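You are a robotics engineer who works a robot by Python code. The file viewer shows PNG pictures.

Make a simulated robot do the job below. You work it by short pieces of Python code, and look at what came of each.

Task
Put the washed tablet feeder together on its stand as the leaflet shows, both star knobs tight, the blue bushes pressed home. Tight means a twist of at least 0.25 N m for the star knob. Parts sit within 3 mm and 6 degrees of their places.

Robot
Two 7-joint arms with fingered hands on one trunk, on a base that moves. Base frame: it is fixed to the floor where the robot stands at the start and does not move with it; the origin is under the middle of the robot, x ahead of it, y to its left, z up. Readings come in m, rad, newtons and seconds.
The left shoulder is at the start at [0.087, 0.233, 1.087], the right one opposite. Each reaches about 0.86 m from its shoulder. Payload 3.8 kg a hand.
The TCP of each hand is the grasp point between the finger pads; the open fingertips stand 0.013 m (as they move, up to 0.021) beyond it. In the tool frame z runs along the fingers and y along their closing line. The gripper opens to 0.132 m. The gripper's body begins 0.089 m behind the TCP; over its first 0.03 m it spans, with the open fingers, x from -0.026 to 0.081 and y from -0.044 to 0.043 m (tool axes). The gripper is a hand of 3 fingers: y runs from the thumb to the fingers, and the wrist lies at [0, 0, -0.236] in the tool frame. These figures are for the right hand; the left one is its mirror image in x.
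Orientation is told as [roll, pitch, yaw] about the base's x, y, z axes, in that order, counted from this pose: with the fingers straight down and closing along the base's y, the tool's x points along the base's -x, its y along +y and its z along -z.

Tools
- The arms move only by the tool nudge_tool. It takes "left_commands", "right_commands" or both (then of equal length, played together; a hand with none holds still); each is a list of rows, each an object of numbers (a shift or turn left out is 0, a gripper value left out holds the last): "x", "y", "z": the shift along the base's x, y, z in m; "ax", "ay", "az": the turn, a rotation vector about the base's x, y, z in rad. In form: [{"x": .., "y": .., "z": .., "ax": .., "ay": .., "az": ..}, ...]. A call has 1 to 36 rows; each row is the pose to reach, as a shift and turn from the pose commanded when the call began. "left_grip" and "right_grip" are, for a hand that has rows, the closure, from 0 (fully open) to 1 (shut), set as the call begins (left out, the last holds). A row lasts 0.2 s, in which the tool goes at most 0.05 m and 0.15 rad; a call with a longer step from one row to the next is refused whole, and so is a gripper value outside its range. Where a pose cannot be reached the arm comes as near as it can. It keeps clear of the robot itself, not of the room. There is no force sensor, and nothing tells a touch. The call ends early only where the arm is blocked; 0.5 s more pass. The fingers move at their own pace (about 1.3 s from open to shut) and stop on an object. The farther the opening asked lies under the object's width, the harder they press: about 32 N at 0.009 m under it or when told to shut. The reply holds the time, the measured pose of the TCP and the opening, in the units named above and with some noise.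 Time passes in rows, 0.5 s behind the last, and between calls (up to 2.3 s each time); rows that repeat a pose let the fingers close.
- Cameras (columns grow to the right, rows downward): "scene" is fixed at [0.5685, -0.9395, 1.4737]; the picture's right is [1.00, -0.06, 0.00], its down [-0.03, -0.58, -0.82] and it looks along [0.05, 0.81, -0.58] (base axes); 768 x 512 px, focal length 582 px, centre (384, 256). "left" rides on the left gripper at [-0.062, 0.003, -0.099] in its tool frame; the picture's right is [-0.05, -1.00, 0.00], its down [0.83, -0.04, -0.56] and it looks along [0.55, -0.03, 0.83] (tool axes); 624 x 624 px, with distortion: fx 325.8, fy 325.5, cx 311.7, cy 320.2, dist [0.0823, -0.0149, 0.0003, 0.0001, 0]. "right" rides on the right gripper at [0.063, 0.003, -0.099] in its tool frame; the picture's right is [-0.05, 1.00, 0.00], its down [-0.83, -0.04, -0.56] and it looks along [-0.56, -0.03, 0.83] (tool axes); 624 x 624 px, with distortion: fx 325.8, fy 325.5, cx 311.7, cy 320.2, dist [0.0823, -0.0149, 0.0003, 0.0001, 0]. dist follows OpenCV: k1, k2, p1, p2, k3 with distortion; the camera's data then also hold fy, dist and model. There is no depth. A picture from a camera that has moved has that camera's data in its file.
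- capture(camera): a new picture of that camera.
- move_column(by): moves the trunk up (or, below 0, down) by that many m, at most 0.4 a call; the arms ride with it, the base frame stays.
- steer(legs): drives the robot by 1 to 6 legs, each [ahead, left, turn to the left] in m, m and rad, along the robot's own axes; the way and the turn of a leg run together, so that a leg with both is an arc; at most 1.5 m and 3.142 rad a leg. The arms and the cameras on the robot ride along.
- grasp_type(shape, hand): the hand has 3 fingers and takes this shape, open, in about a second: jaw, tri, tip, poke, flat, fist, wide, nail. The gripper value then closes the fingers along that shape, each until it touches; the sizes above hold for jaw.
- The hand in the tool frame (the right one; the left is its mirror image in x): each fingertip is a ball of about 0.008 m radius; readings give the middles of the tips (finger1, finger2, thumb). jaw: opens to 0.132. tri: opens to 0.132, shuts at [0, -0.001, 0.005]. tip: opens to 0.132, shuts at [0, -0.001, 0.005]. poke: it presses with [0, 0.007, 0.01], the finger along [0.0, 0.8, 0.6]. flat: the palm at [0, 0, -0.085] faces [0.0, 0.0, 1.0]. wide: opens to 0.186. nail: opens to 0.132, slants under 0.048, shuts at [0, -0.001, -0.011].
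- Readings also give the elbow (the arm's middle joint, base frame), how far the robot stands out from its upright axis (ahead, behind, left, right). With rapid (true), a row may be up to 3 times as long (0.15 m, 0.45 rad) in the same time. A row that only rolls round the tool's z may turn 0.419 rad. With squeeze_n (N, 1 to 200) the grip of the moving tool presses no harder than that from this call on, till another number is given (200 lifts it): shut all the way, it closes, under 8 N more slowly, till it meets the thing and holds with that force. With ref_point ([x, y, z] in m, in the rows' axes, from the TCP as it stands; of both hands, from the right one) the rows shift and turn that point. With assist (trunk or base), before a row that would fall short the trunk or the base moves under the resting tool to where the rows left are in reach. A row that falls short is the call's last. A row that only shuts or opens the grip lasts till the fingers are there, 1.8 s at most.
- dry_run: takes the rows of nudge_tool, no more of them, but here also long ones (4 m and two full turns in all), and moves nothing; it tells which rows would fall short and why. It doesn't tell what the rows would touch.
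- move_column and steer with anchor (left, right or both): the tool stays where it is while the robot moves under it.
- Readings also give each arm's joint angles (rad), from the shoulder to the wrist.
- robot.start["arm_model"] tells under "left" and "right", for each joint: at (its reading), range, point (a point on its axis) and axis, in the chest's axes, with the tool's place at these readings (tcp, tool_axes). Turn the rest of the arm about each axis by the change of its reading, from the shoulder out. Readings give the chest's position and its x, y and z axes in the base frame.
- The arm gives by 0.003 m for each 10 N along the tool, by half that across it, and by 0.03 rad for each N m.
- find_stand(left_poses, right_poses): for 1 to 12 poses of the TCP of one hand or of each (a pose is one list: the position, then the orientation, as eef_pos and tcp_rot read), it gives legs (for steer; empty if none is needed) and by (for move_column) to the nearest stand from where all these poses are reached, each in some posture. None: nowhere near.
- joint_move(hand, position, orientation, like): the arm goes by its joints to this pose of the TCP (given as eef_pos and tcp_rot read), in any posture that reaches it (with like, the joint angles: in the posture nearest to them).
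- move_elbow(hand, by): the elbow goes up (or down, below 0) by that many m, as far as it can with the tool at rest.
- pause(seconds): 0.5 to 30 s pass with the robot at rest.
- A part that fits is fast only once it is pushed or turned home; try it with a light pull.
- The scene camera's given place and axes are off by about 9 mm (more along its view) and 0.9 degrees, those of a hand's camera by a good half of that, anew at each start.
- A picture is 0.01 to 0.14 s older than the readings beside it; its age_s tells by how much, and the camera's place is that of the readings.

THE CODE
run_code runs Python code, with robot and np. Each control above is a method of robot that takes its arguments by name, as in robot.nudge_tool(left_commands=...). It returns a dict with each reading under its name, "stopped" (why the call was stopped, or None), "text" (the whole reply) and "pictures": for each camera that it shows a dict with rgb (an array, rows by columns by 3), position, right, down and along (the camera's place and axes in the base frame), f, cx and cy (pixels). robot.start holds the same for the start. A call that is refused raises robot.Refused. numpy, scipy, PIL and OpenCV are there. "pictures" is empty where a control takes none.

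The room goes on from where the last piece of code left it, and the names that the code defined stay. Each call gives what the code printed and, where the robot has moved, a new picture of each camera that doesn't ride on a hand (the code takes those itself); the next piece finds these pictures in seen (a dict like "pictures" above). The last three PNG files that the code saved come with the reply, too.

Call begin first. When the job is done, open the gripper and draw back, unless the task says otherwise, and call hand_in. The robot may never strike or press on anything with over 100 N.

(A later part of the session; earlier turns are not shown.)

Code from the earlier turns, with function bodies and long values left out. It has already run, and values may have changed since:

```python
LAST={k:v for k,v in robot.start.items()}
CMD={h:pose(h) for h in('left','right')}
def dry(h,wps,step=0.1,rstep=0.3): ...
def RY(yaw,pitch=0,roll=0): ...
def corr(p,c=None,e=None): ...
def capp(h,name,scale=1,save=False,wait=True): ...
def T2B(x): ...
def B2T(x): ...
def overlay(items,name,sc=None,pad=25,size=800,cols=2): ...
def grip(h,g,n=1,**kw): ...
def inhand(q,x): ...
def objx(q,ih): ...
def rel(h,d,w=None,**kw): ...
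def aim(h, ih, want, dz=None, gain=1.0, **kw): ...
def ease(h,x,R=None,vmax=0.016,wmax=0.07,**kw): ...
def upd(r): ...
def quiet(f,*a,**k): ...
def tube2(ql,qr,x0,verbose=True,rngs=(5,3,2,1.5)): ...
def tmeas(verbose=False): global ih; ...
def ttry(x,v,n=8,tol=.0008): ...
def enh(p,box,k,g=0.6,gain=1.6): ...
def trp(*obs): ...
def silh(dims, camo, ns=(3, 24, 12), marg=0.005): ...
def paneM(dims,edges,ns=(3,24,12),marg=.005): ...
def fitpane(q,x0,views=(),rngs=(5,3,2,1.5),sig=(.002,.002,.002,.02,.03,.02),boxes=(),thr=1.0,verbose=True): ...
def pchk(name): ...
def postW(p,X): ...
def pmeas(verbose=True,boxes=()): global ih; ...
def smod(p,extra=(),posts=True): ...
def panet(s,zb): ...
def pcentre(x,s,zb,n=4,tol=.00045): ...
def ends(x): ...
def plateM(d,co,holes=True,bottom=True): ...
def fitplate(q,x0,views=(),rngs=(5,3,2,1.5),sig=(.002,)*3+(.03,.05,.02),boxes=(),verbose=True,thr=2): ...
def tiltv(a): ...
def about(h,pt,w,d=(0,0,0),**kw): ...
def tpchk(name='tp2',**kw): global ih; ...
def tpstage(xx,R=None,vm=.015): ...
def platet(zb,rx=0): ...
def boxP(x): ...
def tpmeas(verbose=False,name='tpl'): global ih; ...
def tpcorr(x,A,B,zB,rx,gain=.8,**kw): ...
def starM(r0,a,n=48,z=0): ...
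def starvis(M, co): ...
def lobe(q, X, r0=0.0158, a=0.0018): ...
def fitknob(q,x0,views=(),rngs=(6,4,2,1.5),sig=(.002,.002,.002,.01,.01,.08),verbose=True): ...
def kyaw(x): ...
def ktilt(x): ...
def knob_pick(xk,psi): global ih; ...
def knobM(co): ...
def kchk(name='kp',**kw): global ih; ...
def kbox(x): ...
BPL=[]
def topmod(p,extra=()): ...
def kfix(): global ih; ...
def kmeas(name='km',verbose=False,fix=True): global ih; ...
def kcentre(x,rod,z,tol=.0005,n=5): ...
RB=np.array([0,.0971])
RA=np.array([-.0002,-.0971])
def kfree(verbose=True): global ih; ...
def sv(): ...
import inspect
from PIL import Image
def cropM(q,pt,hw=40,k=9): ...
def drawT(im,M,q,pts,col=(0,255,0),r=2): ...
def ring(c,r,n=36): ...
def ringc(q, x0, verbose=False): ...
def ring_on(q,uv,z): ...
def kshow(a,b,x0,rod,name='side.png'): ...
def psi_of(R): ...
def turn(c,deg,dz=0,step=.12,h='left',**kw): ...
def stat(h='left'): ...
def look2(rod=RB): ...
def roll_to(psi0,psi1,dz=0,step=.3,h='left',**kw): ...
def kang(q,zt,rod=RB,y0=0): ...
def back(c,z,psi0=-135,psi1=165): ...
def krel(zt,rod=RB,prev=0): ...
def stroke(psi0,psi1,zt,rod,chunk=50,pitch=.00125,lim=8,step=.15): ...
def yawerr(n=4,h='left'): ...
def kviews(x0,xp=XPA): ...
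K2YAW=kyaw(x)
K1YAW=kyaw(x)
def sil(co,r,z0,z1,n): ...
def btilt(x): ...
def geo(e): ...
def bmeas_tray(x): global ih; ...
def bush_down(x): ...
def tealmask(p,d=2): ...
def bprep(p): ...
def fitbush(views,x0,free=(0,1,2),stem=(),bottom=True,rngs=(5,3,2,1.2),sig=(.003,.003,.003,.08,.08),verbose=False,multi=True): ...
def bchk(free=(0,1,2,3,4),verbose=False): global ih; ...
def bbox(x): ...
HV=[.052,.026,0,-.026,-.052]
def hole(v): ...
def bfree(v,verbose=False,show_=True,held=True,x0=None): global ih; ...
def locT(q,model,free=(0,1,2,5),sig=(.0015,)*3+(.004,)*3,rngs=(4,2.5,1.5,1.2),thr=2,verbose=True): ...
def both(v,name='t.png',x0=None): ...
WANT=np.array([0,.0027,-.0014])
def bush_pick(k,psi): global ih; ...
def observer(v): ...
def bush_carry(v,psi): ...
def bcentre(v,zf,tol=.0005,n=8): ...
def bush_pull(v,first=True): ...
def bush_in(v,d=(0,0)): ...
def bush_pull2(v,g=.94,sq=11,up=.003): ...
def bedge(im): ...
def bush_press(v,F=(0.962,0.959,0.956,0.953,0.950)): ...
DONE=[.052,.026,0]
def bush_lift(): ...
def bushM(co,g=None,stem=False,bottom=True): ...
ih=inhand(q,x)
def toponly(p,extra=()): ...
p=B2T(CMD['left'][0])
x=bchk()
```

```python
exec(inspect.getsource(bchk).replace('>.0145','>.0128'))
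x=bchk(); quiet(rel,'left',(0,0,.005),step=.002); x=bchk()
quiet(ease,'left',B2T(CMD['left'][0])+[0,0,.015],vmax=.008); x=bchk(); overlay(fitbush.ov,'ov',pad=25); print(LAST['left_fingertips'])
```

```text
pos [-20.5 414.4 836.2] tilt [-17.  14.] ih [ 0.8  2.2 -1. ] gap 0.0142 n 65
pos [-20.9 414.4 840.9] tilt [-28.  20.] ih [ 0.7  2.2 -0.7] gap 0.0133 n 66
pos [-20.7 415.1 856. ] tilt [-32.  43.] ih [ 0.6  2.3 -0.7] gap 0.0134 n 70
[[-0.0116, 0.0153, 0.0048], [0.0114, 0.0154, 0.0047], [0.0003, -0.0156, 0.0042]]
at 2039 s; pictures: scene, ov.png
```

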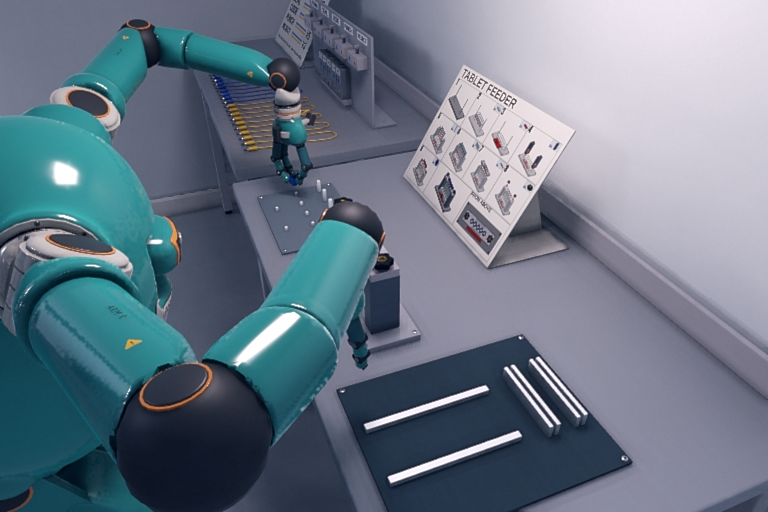

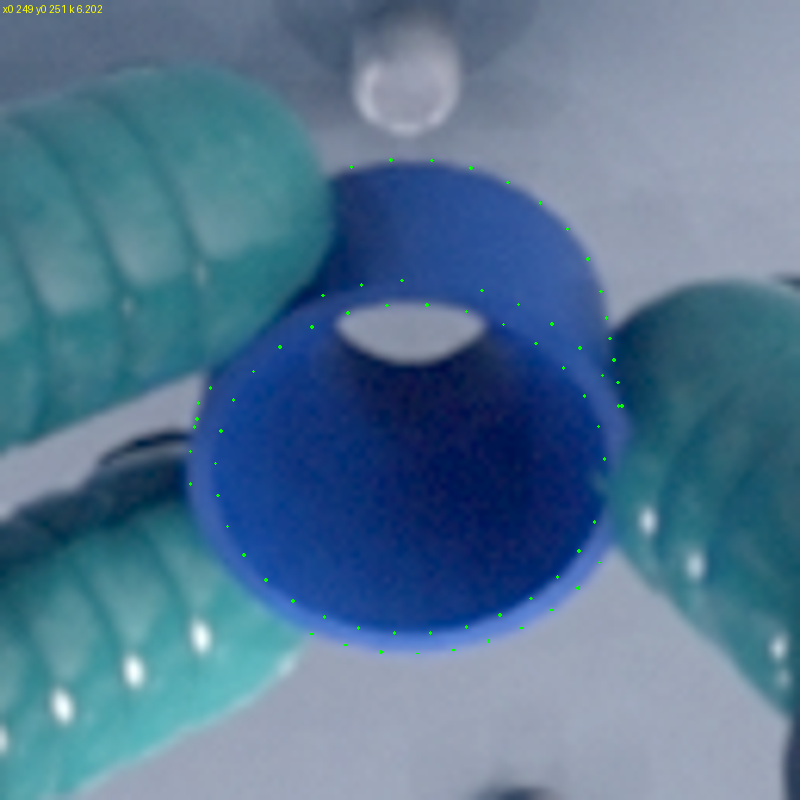

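```python
exec(inspect.getsource(bchk).replace('>.0128','>.0115')) if False else None
def bchk(free=(0,1,2,3,4),verbose=False):
    global ih
    upd(robot.pause(seconds=.5)); q=corr(capp('left','kp',wait=False)); x=fitbush([q],objx(q,ih),free,bottom=True,rngs=(4,2.5,1.5,1.2),verbose=verbose); ih=inhand(q,x); bchk.q=q
    n=sum(len(m) for _,m in fitbush.ov)
    print('pos',np.round(x[:3]*1000,1),'tilt',np.round(btilt(x)*1000),'ih',np.round(ih[0]*1000,1),'gap',LAST['left_finger_gap'],'n',n)
    assert n>40 and np.linalg.norm(ih[0]-[0,.0025,0])<.003 and np.linalg.norm(btilt(x))<.15,'bush moved'
    return x
quiet(ease,'left',(-.02,.32,.862),RY(45),vmax=.014,wmax=.08); x=bchk()
quiet(ease,'left',(-.015,.25,.868),RY(60),vmax=.014,wmax=.08); x=bchk()
x=bush_carry(-.052,60)
```

```text
pos [-22.1 320.1 864.3] tilt [-28.  17.] ih [ 0.7  2.3 -1.1] gap 0.014 n 65
pos [-17.3 251.1 869. ] tilt [-39.   5.] ih [ 0.9  2.3 -0.7] gap 0.014 n 69
pos [ -9.6 211.2 930.7] tilt [-39.  -2.] ih [ 0.9  2.3 -0.8] gap 0.014 n 70
pos [ -1.7 159.6 997.5] tilt [  3. -25.] ih [ 0.6  2.7 -1.5] gap 0.014 n 64
pos [ -1.6 -53.8 991.8] tilt [-21. -23.] ih [ 0.7  2.6 -1.3] gap 0.0137 n 66
loc n 100 med 0.3 e [ 0.8 -0.4  1.6 -4.7] sd [0.04 0.04 0.14 1.09]
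loc n 150 med 0.15 e [-0.8  0.6 -0.8 -0.2 -1.1 -4.4] sd [0.47 0.43 0.4  1.26 1.77 1.55]
score 60.8 of 152
top [ -0.42  -1.9  970.66] foot [ 0.25 -2.52 11.78] tilt [-29. -31.] ih [ 0.7  2.5 -1.2] tcp z 969.5 cmd [  1.3 -53.  967. ] gap 0.0138
at 2056 s; pictures: scene, t.png
```

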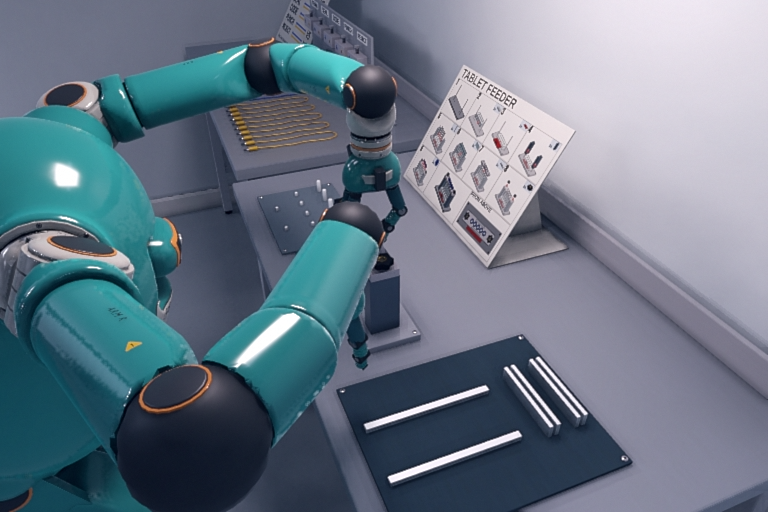

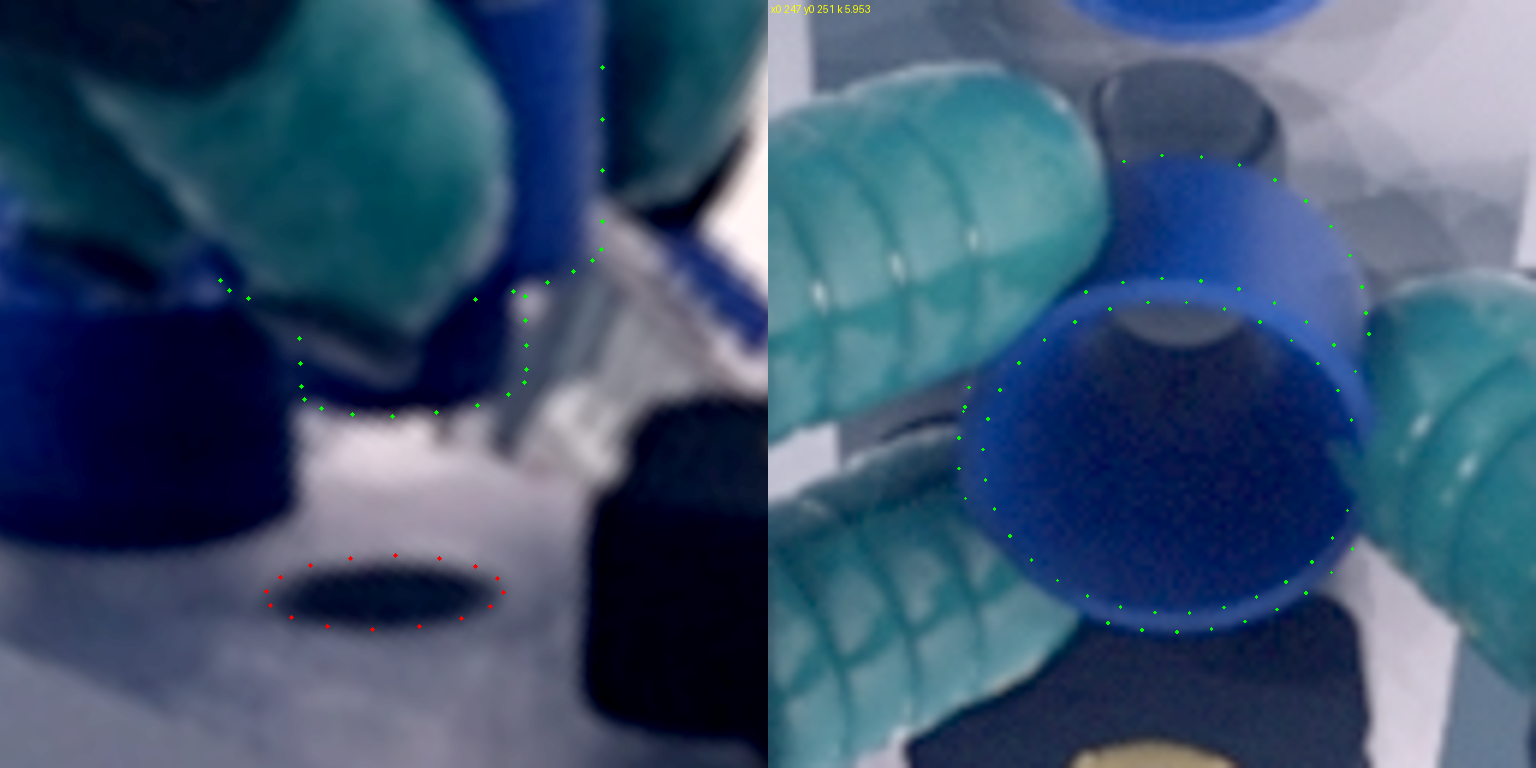

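```python
quiet(rel,'left',(0,.0015,-.008),step=.003); x=bfree(-.052,True)
```

```text
loc n 93 med 0.32 e [ 0.4 -0.6  1.1 -4.5] sd [0.04 0.03 0.13 1.01]
loc n 143 med 0.15 e [-0.8  0.7 -0.9 -0.2 -1.1 -4.7] sd [0.48 0.41 0.38 1.16 1.79 1.52]
score 55.2 of 152
top [  0.29  -0.8  961.32] foot [ 0.3  -0.82  2.42] tilt [-1. -0.] ih [ 0.8  2.2 -0.8] tcp z 960.5 cmd [  1.3 -51.5 959. ] gap 0.0128
at 2058 s; pictures: scene, t.png
```

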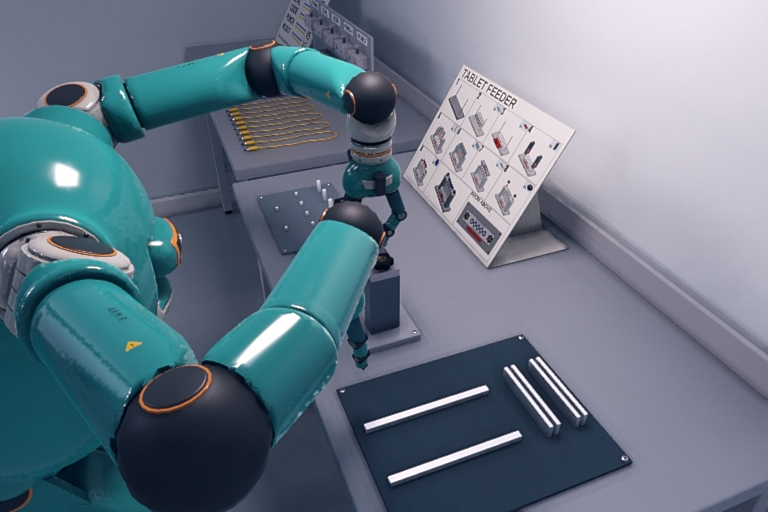

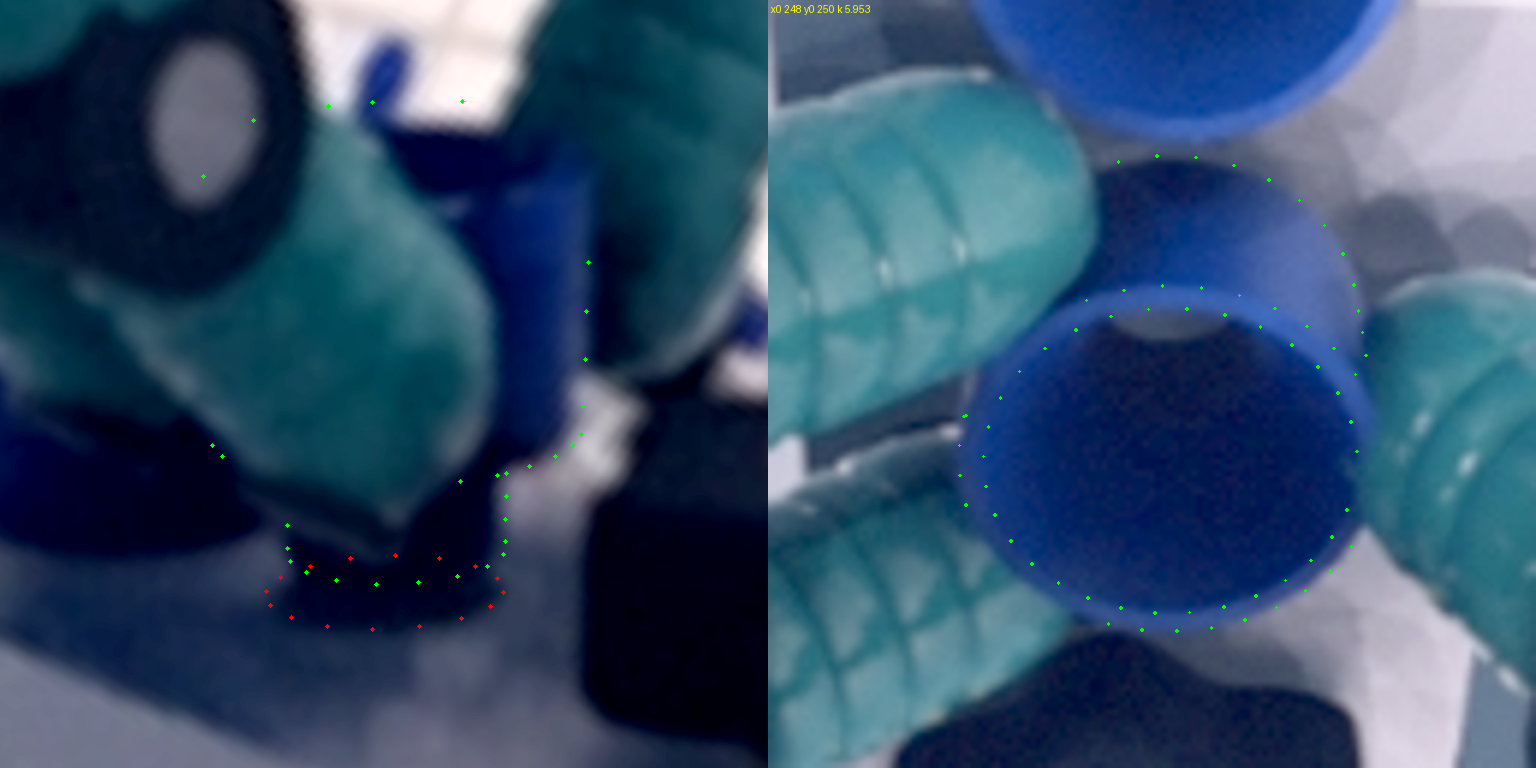

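```python
quiet(rel,'left',(-.0001,.0002,-.005),step=.001); x=bfree(-.052); stat()
```

```text
top [ -0.01   0.34 958.35] foot [ 0.11  0.37 -0.55] tilt [ 1. -5.] ih [ 0.4  2.5 -1.9] tcp z 956.5 cmd [  1.2 -51.3 954. ] gap 0.0141
cmd [  1.2 -51.3 954. ] psi -270.0 err [1.4 0.2 1.6] [ 4. -1. -7.] gap 0.0141 roll [4.363, -1.571]
at 2060 s; pictures: scene, t.png
```

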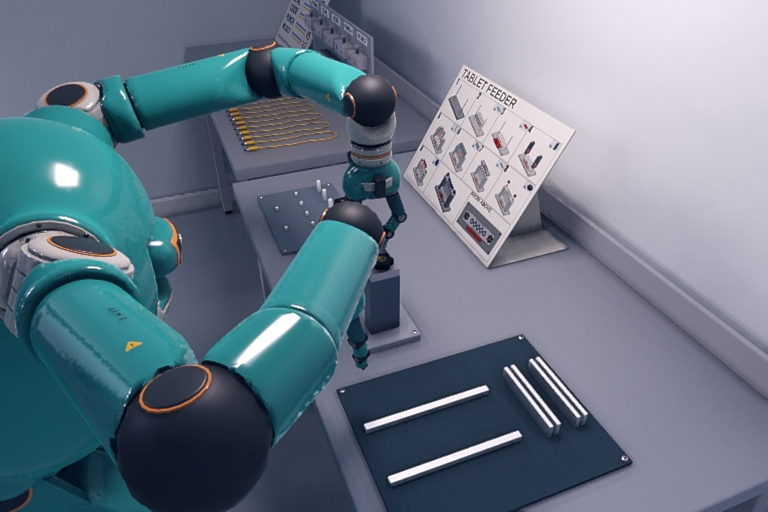

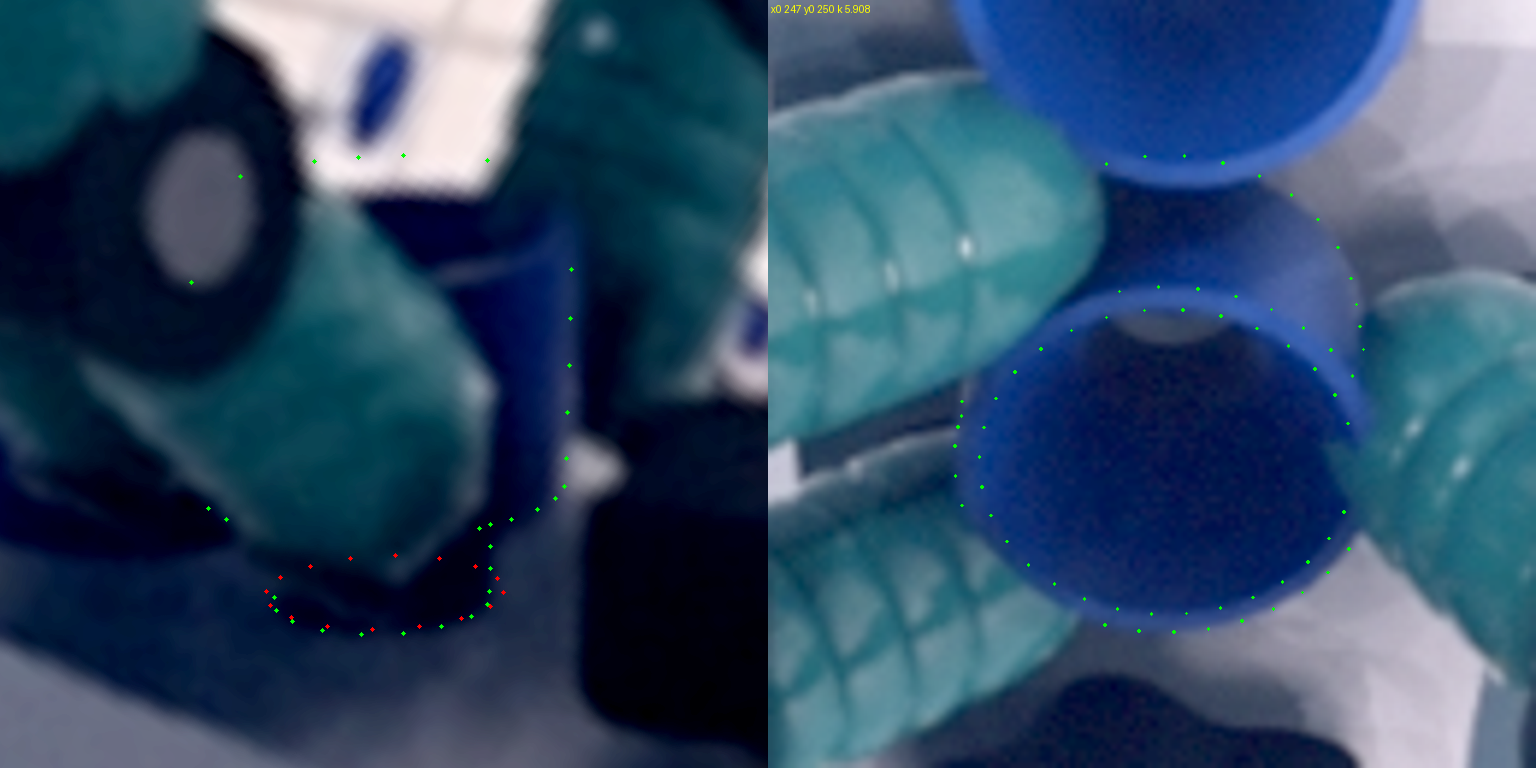

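```python
quiet(rel,'left',(0,0,-.0018),step=.001); stat()
grip('left',.78,n=3); upd(robot.pause(seconds=.5))
x=bfree(-.052,held=False,x0=np.r_[hole(-.052),.9527,0,0,0]); Image.open('t.png').save('t0.png')
assert abs(x[2]-.9527)<.0015
bush_press(-.052)
```

```text
cmd [  1.2 -51.3 952.2] psi -270.0 err [1.4 0.9 1.9] [ 4. -1. -7.] gap 0.0141 roll [4.363, -1.571]
top [ -0.45   0.5  952.52] foot [-0.7   0.27 -6.38] tilt [-11.  12.] ih [ 0.4  2.5 -1.9] tcp z 954.5 cmd [  1.2 -51.3 952.2] gap 0.0296
before (np.float64(543.6), np.float64(650.3))
tcp [ -1.1 -57.  969.4] cmd [ -2.1 -55.  967. ] dz 2.4 tips centre off [-0.9 -1.4] tips [[-11.7, -0.5, 2.0], [12.4, 0.1, 2.1], [0.8, 2.3, 0.3]]
tcp [ -0.4 -55.1 969.3] cmd [ -1.5 -54.  967. ] dz 2.3 tips centre off [-0.2  0.5] tips [[-11.7, -0.5, 2.0], [12.4, 0.1, 2.1], [0.8, 2.3, 0.3]]
force ~ 0.6 tcp [  0.  -54.1 964.5] edges (np.float64(542.8), np.float64(649.5))
force ~ 6.9 tcp [  0.3 -54.3 963.4] edges (np.float64(550.0), np.float64(651.8))
force ~ 15.4 tcp [  0.4 -53.7 963. ] edges (np.float64(549.7), np.float64(652.4))
force ~ 21.9 tcp [  0.3 -52.8 961.9] edges (np.float64(552.6), np.float64(649.9))
force ~ 28.8 tcp [  0.1 -52.9 961. ] edges (np.float64(551.8), np.float64(652.4))
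after (np.float64(551.5), np.float64(648.5))
at 2081 s; pictures: scene, t0.png, t.png, cmp.png
```

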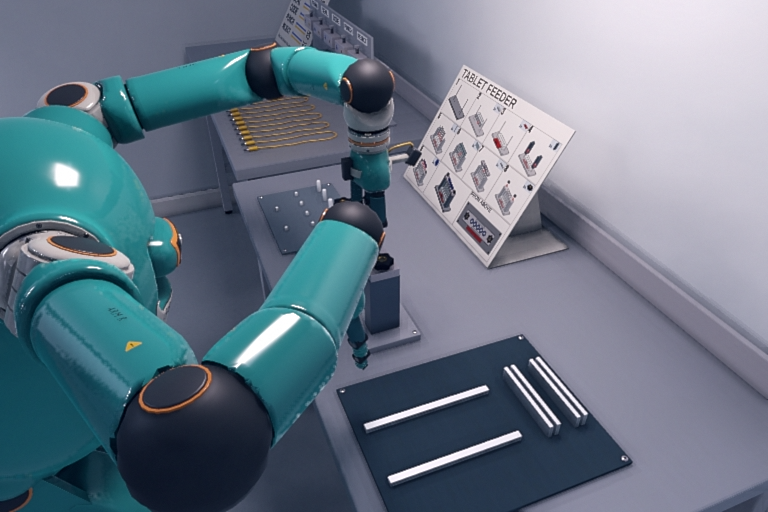

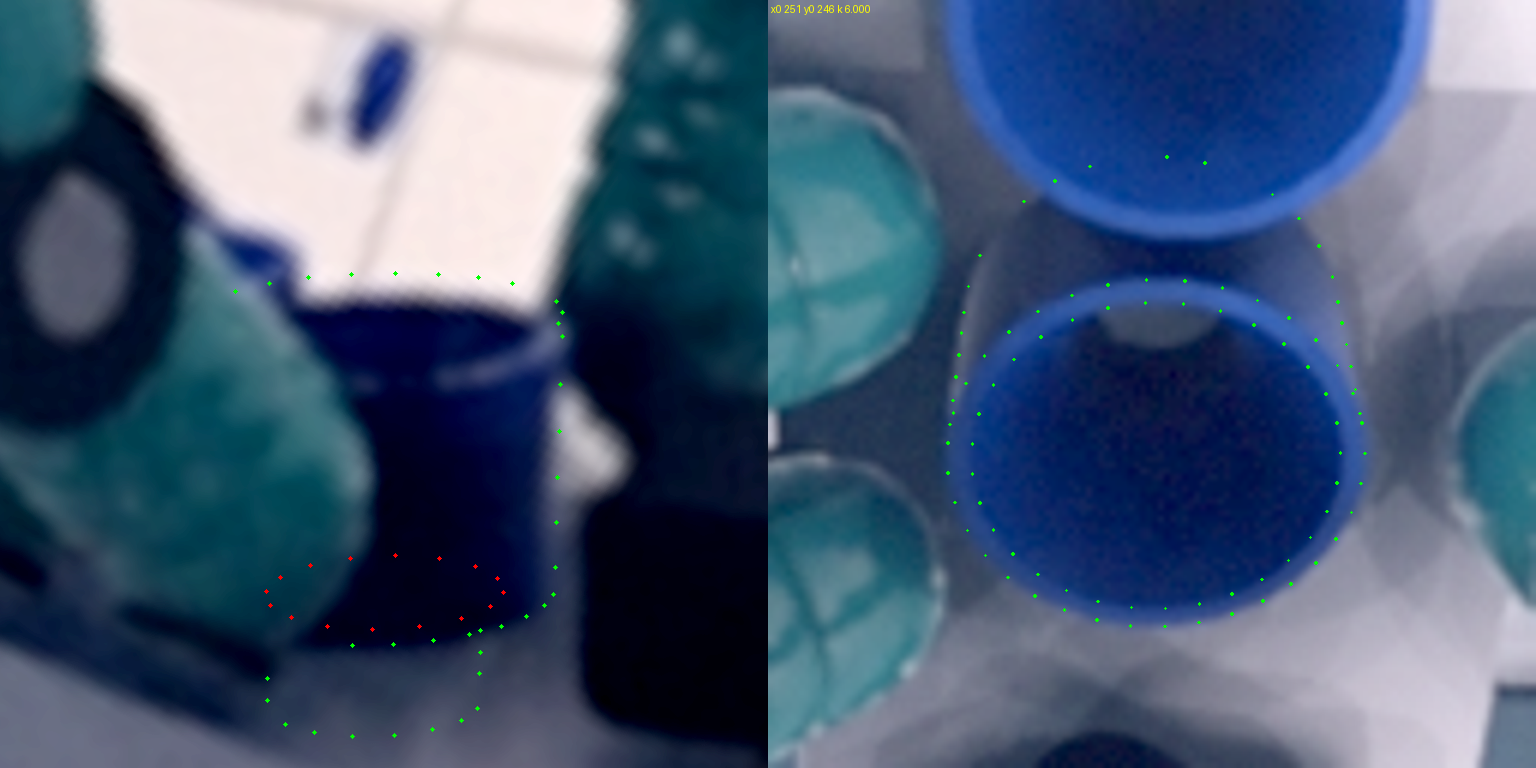

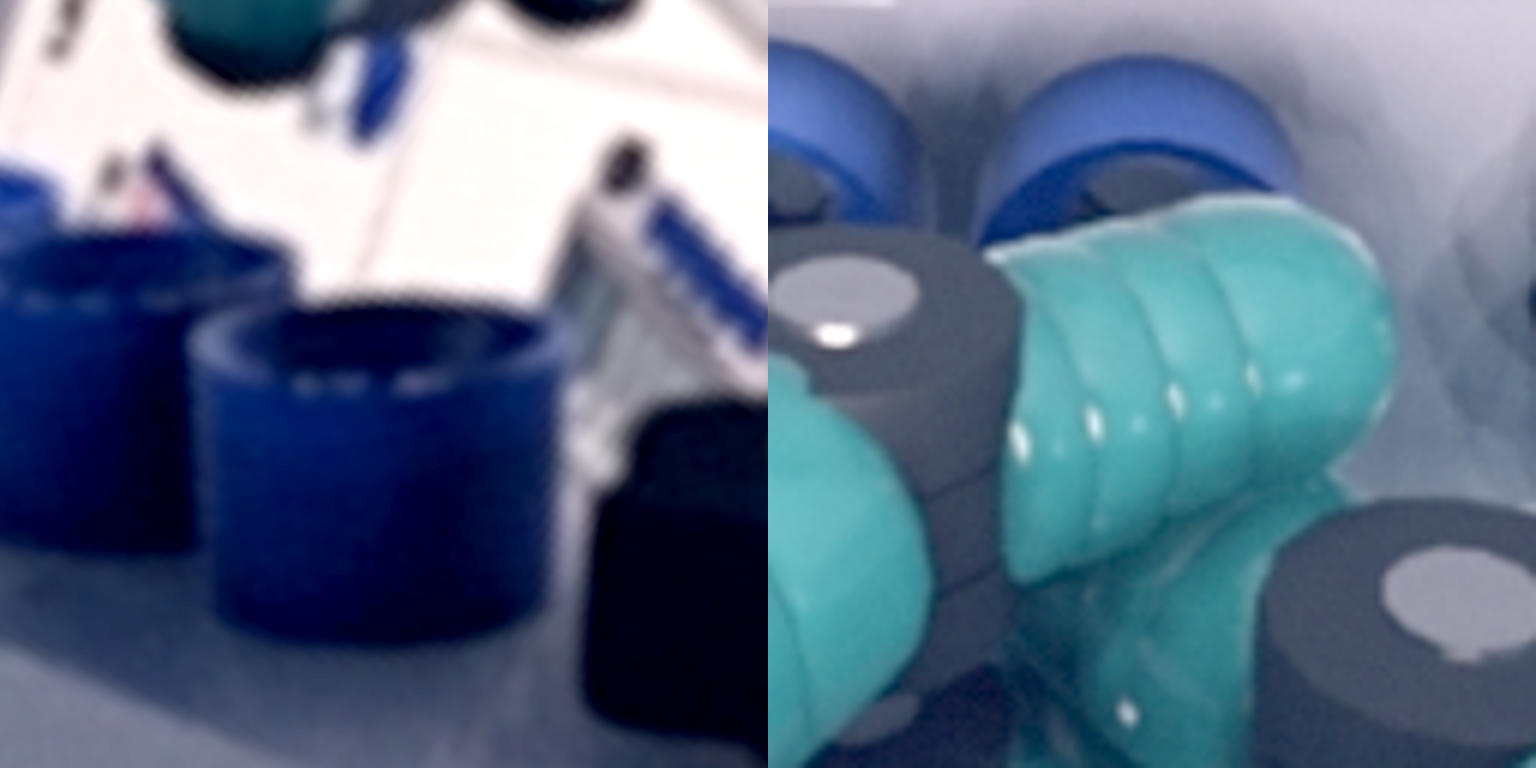

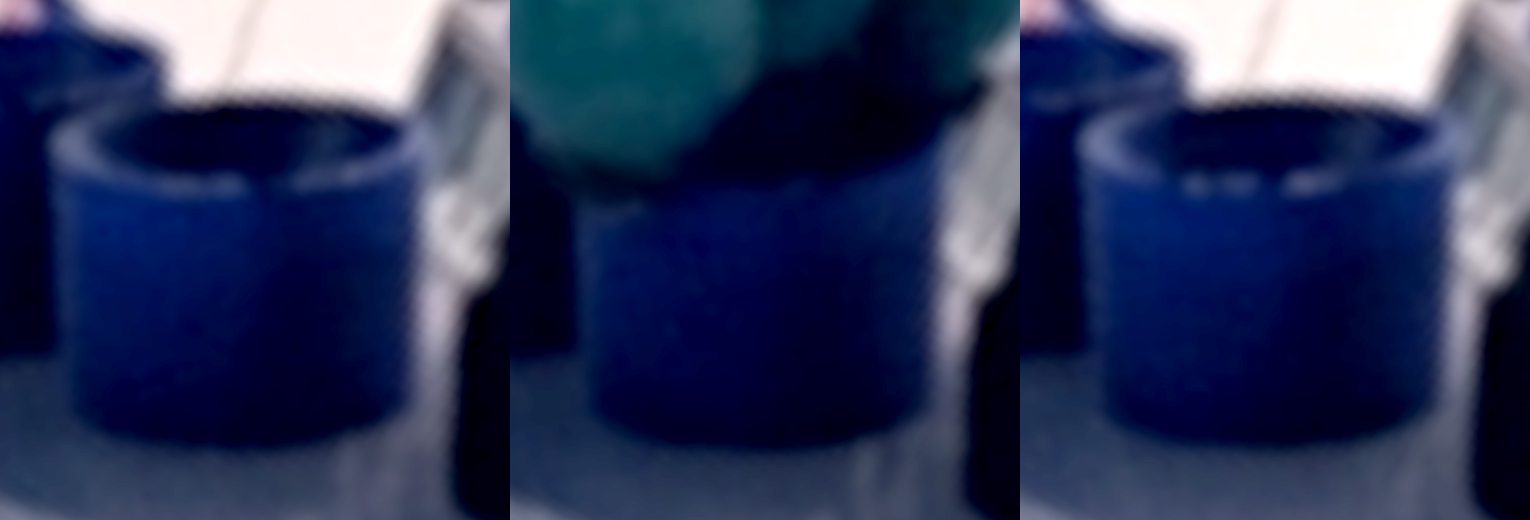

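```python
BPL.append(bbox(np.r_[hole(-.052),.9525,0,0,0])); DONE.append(-.052)
p=B2T(CMD['left'][0]); quiet(ease,'left',(p[0],p[1],.98),vmax=.012)
quiet(ease,'left',np.r_[hole(.026)+[-.0015,-.003],.978],vmax=.02); observer(.026)
bush_press(.026,F=(.960,.955,.951)); Image.open('cmp.png').save('cmp0.png')
quiet(ease,'left',np.r_[hole(.052)+[-.0015,-.003],.978],vmax=.02); observer(.052)
bush_press(.052,F=(.960,.955,.951))
```

```text
before (np.float64(537.7), np.float64(645.9))
tcp [  0.6  23.3 969.9] cmd [ -1.2  23.5 967. ] dz 2.9 tips centre off [0.8 0.9] tips [[-11.6, -1.1, 2.7], [12.6, -0.8, 0.7], [-0.1, 2.6, -1.0]]
tcp [  0.2  22.3 970. ] cmd [ -1.7  22.8 967. ] dz 3.0 tips centre off [ 0.4 -0. ] tips [[-11.6, -1.1, 2.7], [12.6, -0.8, 0.7], [-0.1, 2.6, -1.0]]
force ~ -0.3 tcp [ -0.1  22.6 962.8] edges (np.float64(531.8), np.float64(652.1))
force ~ 14.5 tcp [ -0.2  22.4 962.3] edges (np.float64(525.6), np.float64(648.8))
force ~ 18.2 tcp [ -0.6  22.6 959.4] edges (np.float64(522.8), np.float64(648.5))
after (np.float64(548.7), np.float64(646.8))
before (np.float64(593.5), np.float64(643.2))
tcp [ -0.1  48.7 968.9] cmd [ -1.8  49.  967. ] dz 1.9 tips centre off [0.1 0.3] tips [[-12.0, -1.9, 0.3], [12.1, -1.6, 1.1], [-0.1, 2.6, -1.0]]
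force ~ 1.8 tcp [  0.3  48.8 962.4] edges (np.float64(593.2), np.float64(649.1))
force ~ 15.0 tcp [  0.5  48.9 961.4] edges (np.float64(524.8), np.float64(643.2))
force ~ 24.6 tcp [  0.2  48.8 960.3] edges (np.float64(520.6), np.float64(645.0))
after (np.float64(535.6), np.float64(642.1))
at 2109 s; pictures: scene, cmp0.png, t.png, cmp.png
```

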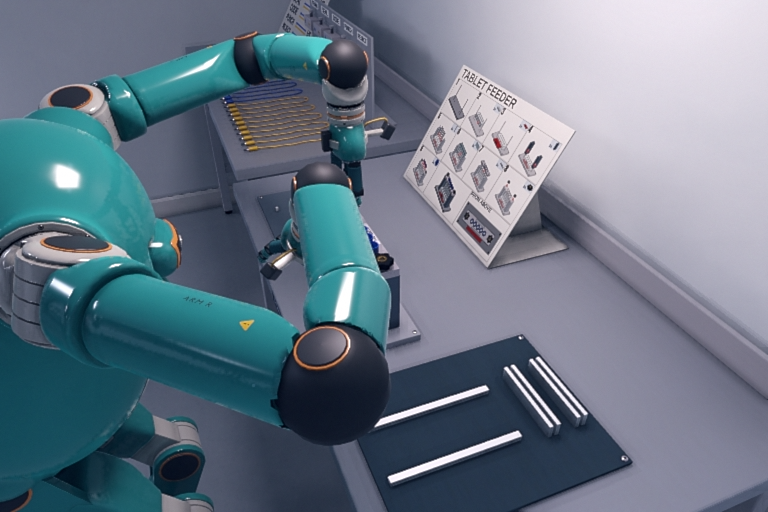

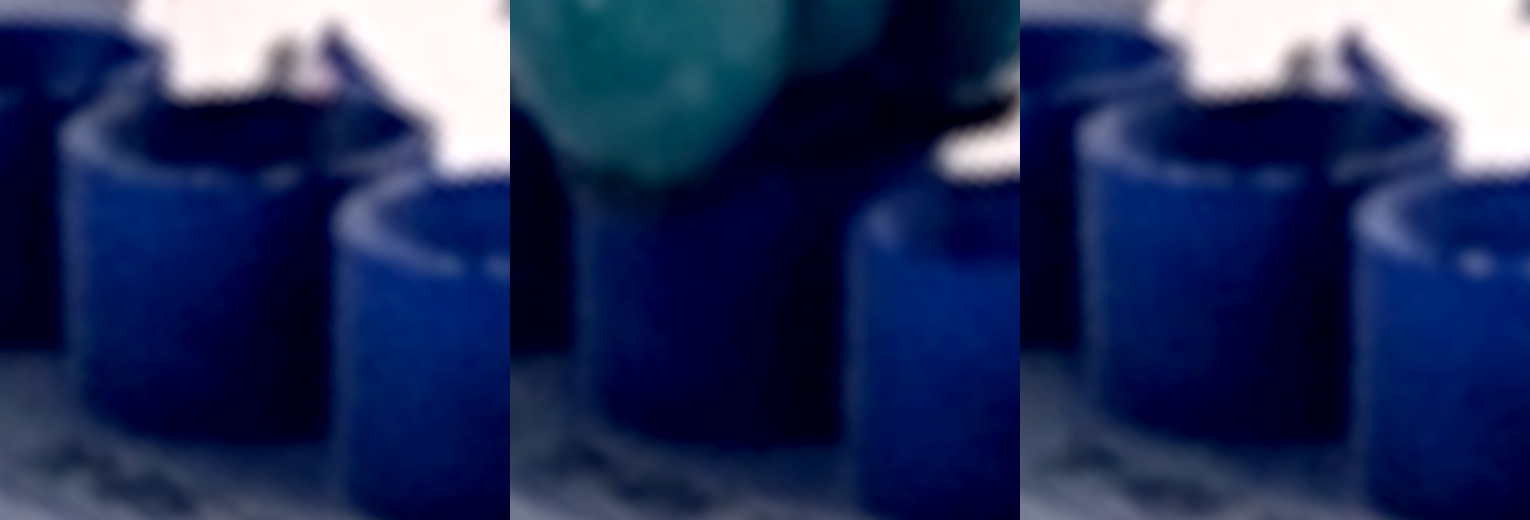

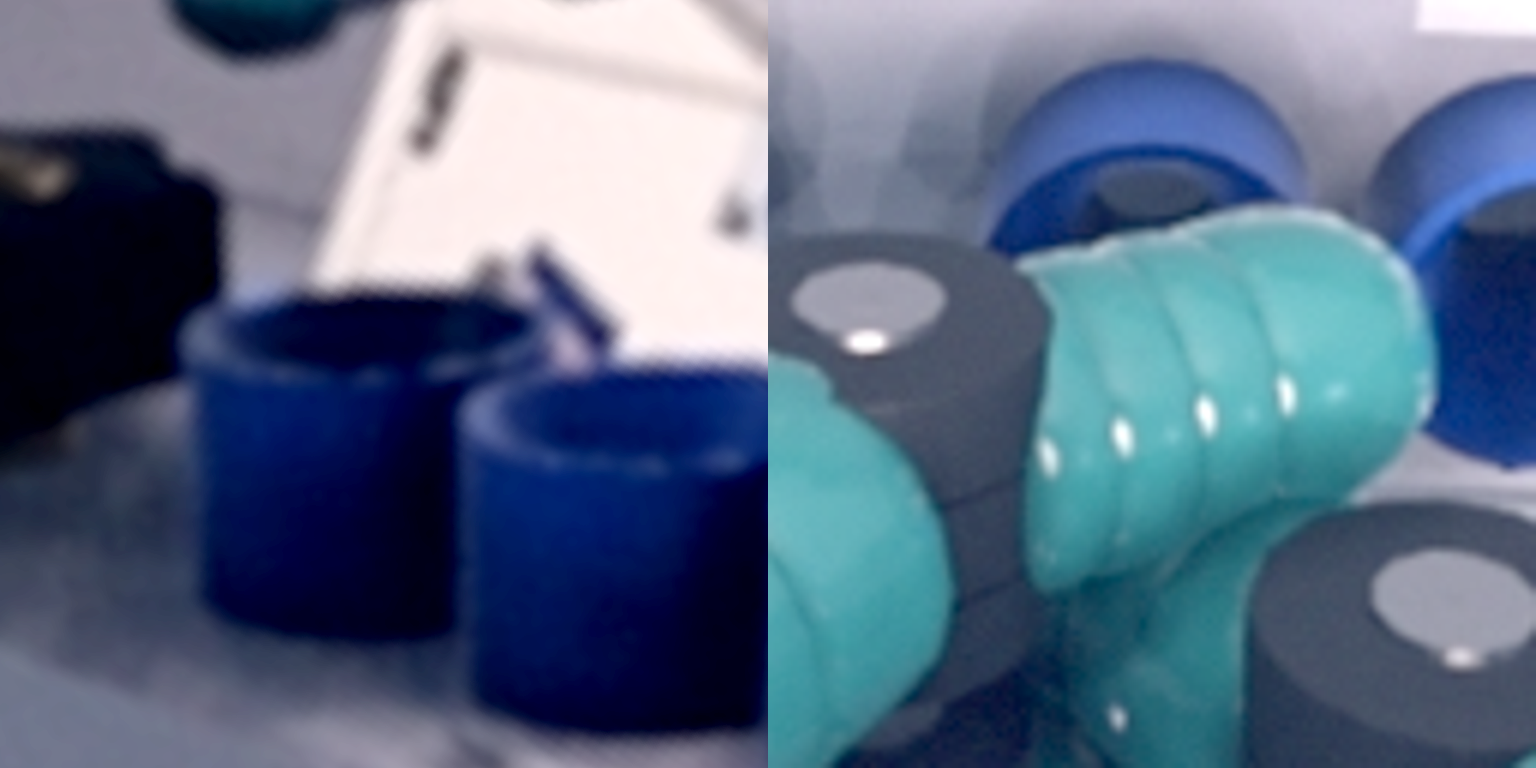

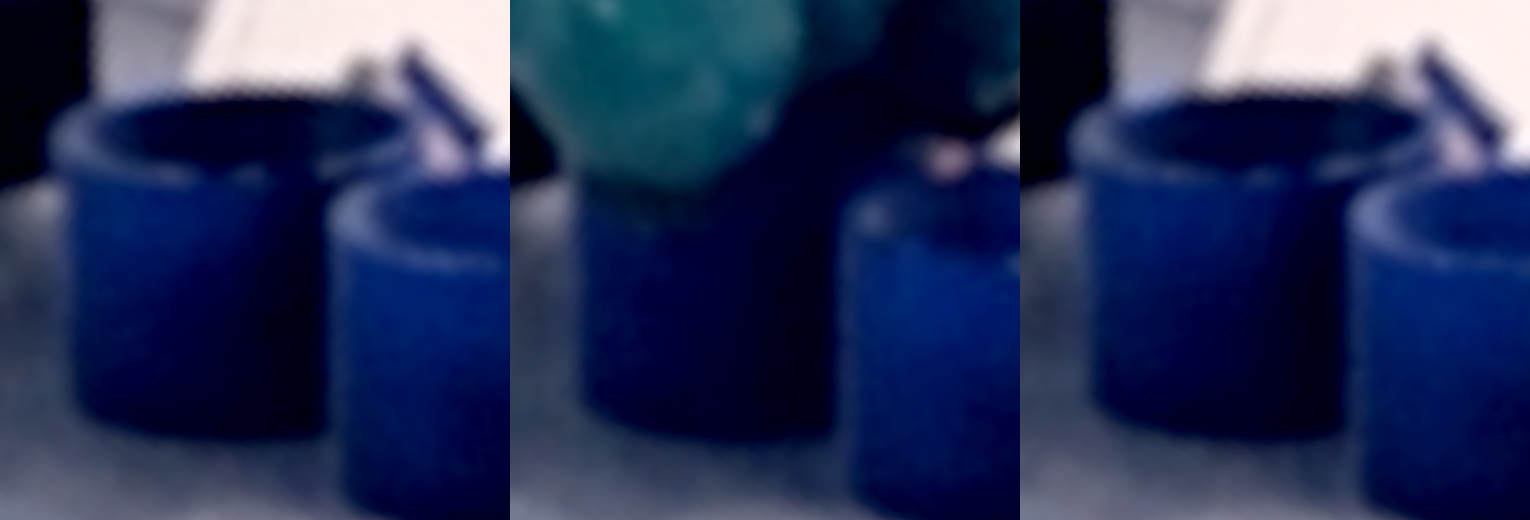

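```python
p=B2T(CMD['left'][0]); quiet(ease,'left',(p[0],p[1],1.02),vmax=.02)
quiet(ease,'left',(-.03,.0,1.05),RY(0),vmax=.03,grip=0,squeeze_n=200)
upd(robot.pause(seconds=1.0))
q=corr(capp('left','fin',wait=False)); qo=corr(capp('right','fin2',wait=False))
Image.fromarray(q['rgb']).resize((1248,1248),Image.BICUBIC).save('leftv.png')
Image.fromarray(np.clip((qo['rgb'][::-1,::-1]/255.)**.7*280,0,255).astype(np.uint8)).resize((1248,1248),Image.BICUBIC).save('rightv.png')
a=locT(q,lambda p: toponly(p,[]))
for v in HV:
    x=fitbush([a],np.r_[hole(v),.9526,0,0,0],(0,1),bottom=False,rngs=(2,1.5,1.2),multi=False); print(v,np.round((x[:2]-hole(v))*1000,2))
for r,y in ((RB,K1YAW),(RA,K2YAW)):
    x=fitknob(a,np.r_[r,.9545,0,0,np.radians(y)],sig=(.002,.002,.001,.003,.003,.1),verbose=False); print(np.round(x[:3]*1000,1),round(kyaw(x),1),round(y,1))
```

```text
loc n 214 med 0.2 e [ 0.  -0.9  1.2 -3.5] sd [0.04 0.05 0.13 0.59]
0.052 [-0.07 -0.07]
0.026 [-0.03  0.04]
0 [-0.02  0.04]
-0.026 [-0.03  0.05]
-0.052 [-0.03  0.1 ]
[  0.9  94.7 958.7] 67.7 67.7
[  0.5 -94.8 958.7] 39.8 40.2
at 2113 s; pictures: scene, leftv.png, rightv.png
```

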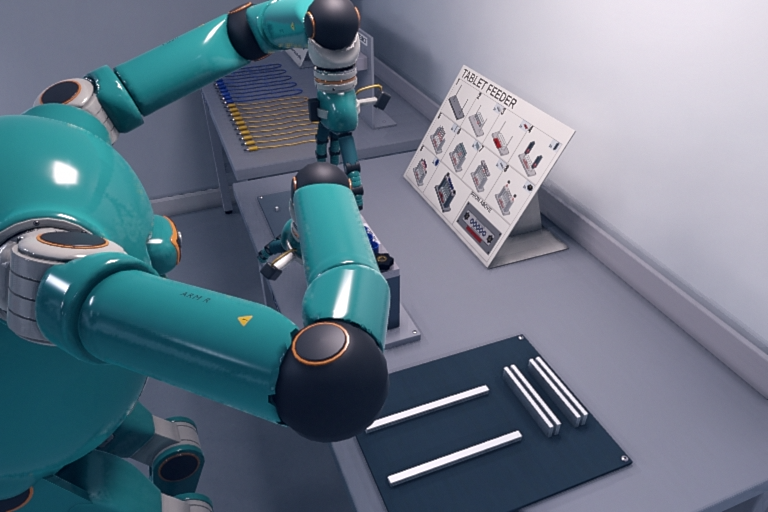

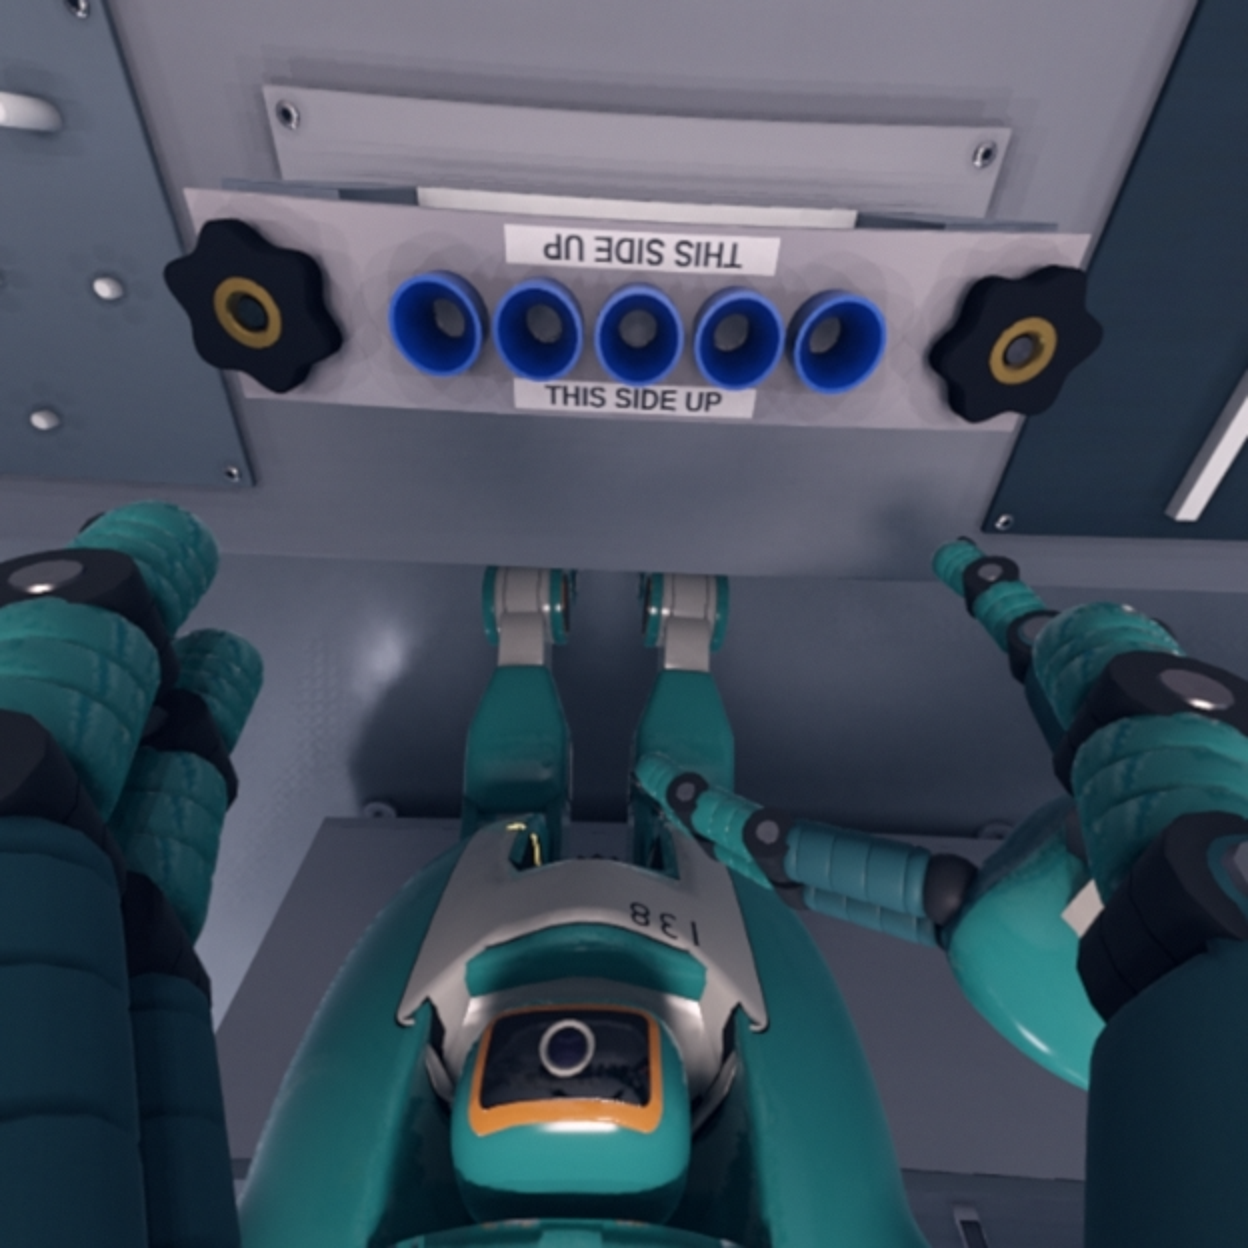

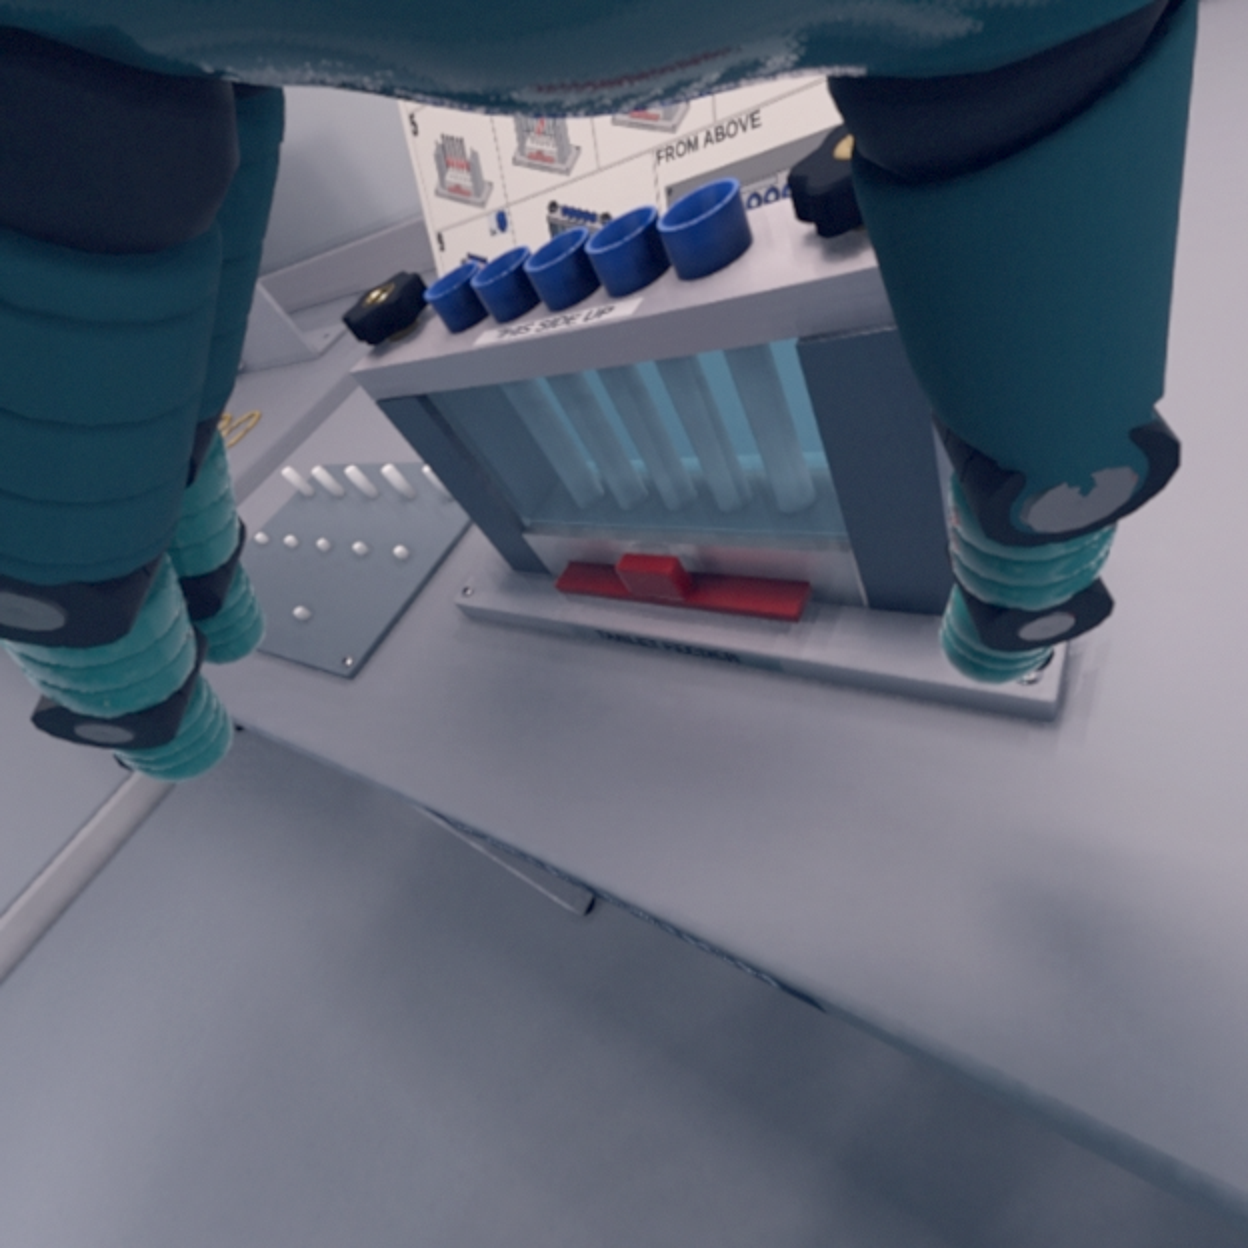

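```python
quiet(ease,'right',(-.125,-.20,.97),RY(20,-8,20),vmax=.03)
quiet(ease,'right',(-.08,-.30,1.03),RY(0),vmax=.03,wmax=.12)
print(dry('left',[(T2B((-.03,0,1.05)),RY(90)),(T2B((-.03,0,1.05)),RY(175))]))
quiet(roll_to,0,175,step=.3); upd(robot.pause(seconds=.8))
q=corr(capp('left','fin',wait=False)); Image.fromarray(q['rgb'][::-1,::-1]).resize((1248,1248),Image.BICUBIC).save('leftv.png'); QF=q
quiet(ease,'left',(.15,-.06,1.0),vmax=.03); upd(robot.pause(seconds=.8))
q2=corr(capp('left','fin',wait=False)); Image.fromarray(q2['rgb'][::-1,::-1]).resize((1248,1248),Image.BICUBIC).save('leaf.png')
```

```text
every row is in reach
left fingertips at the last pose, as now bent (base frame): [[0.559, -0.184, 1.046], [0.582, -0.178, 1.045], [0.539, -0.035, 1.048]]
at 2123 s; pictures: scene, leftv.png, leaf.png
```

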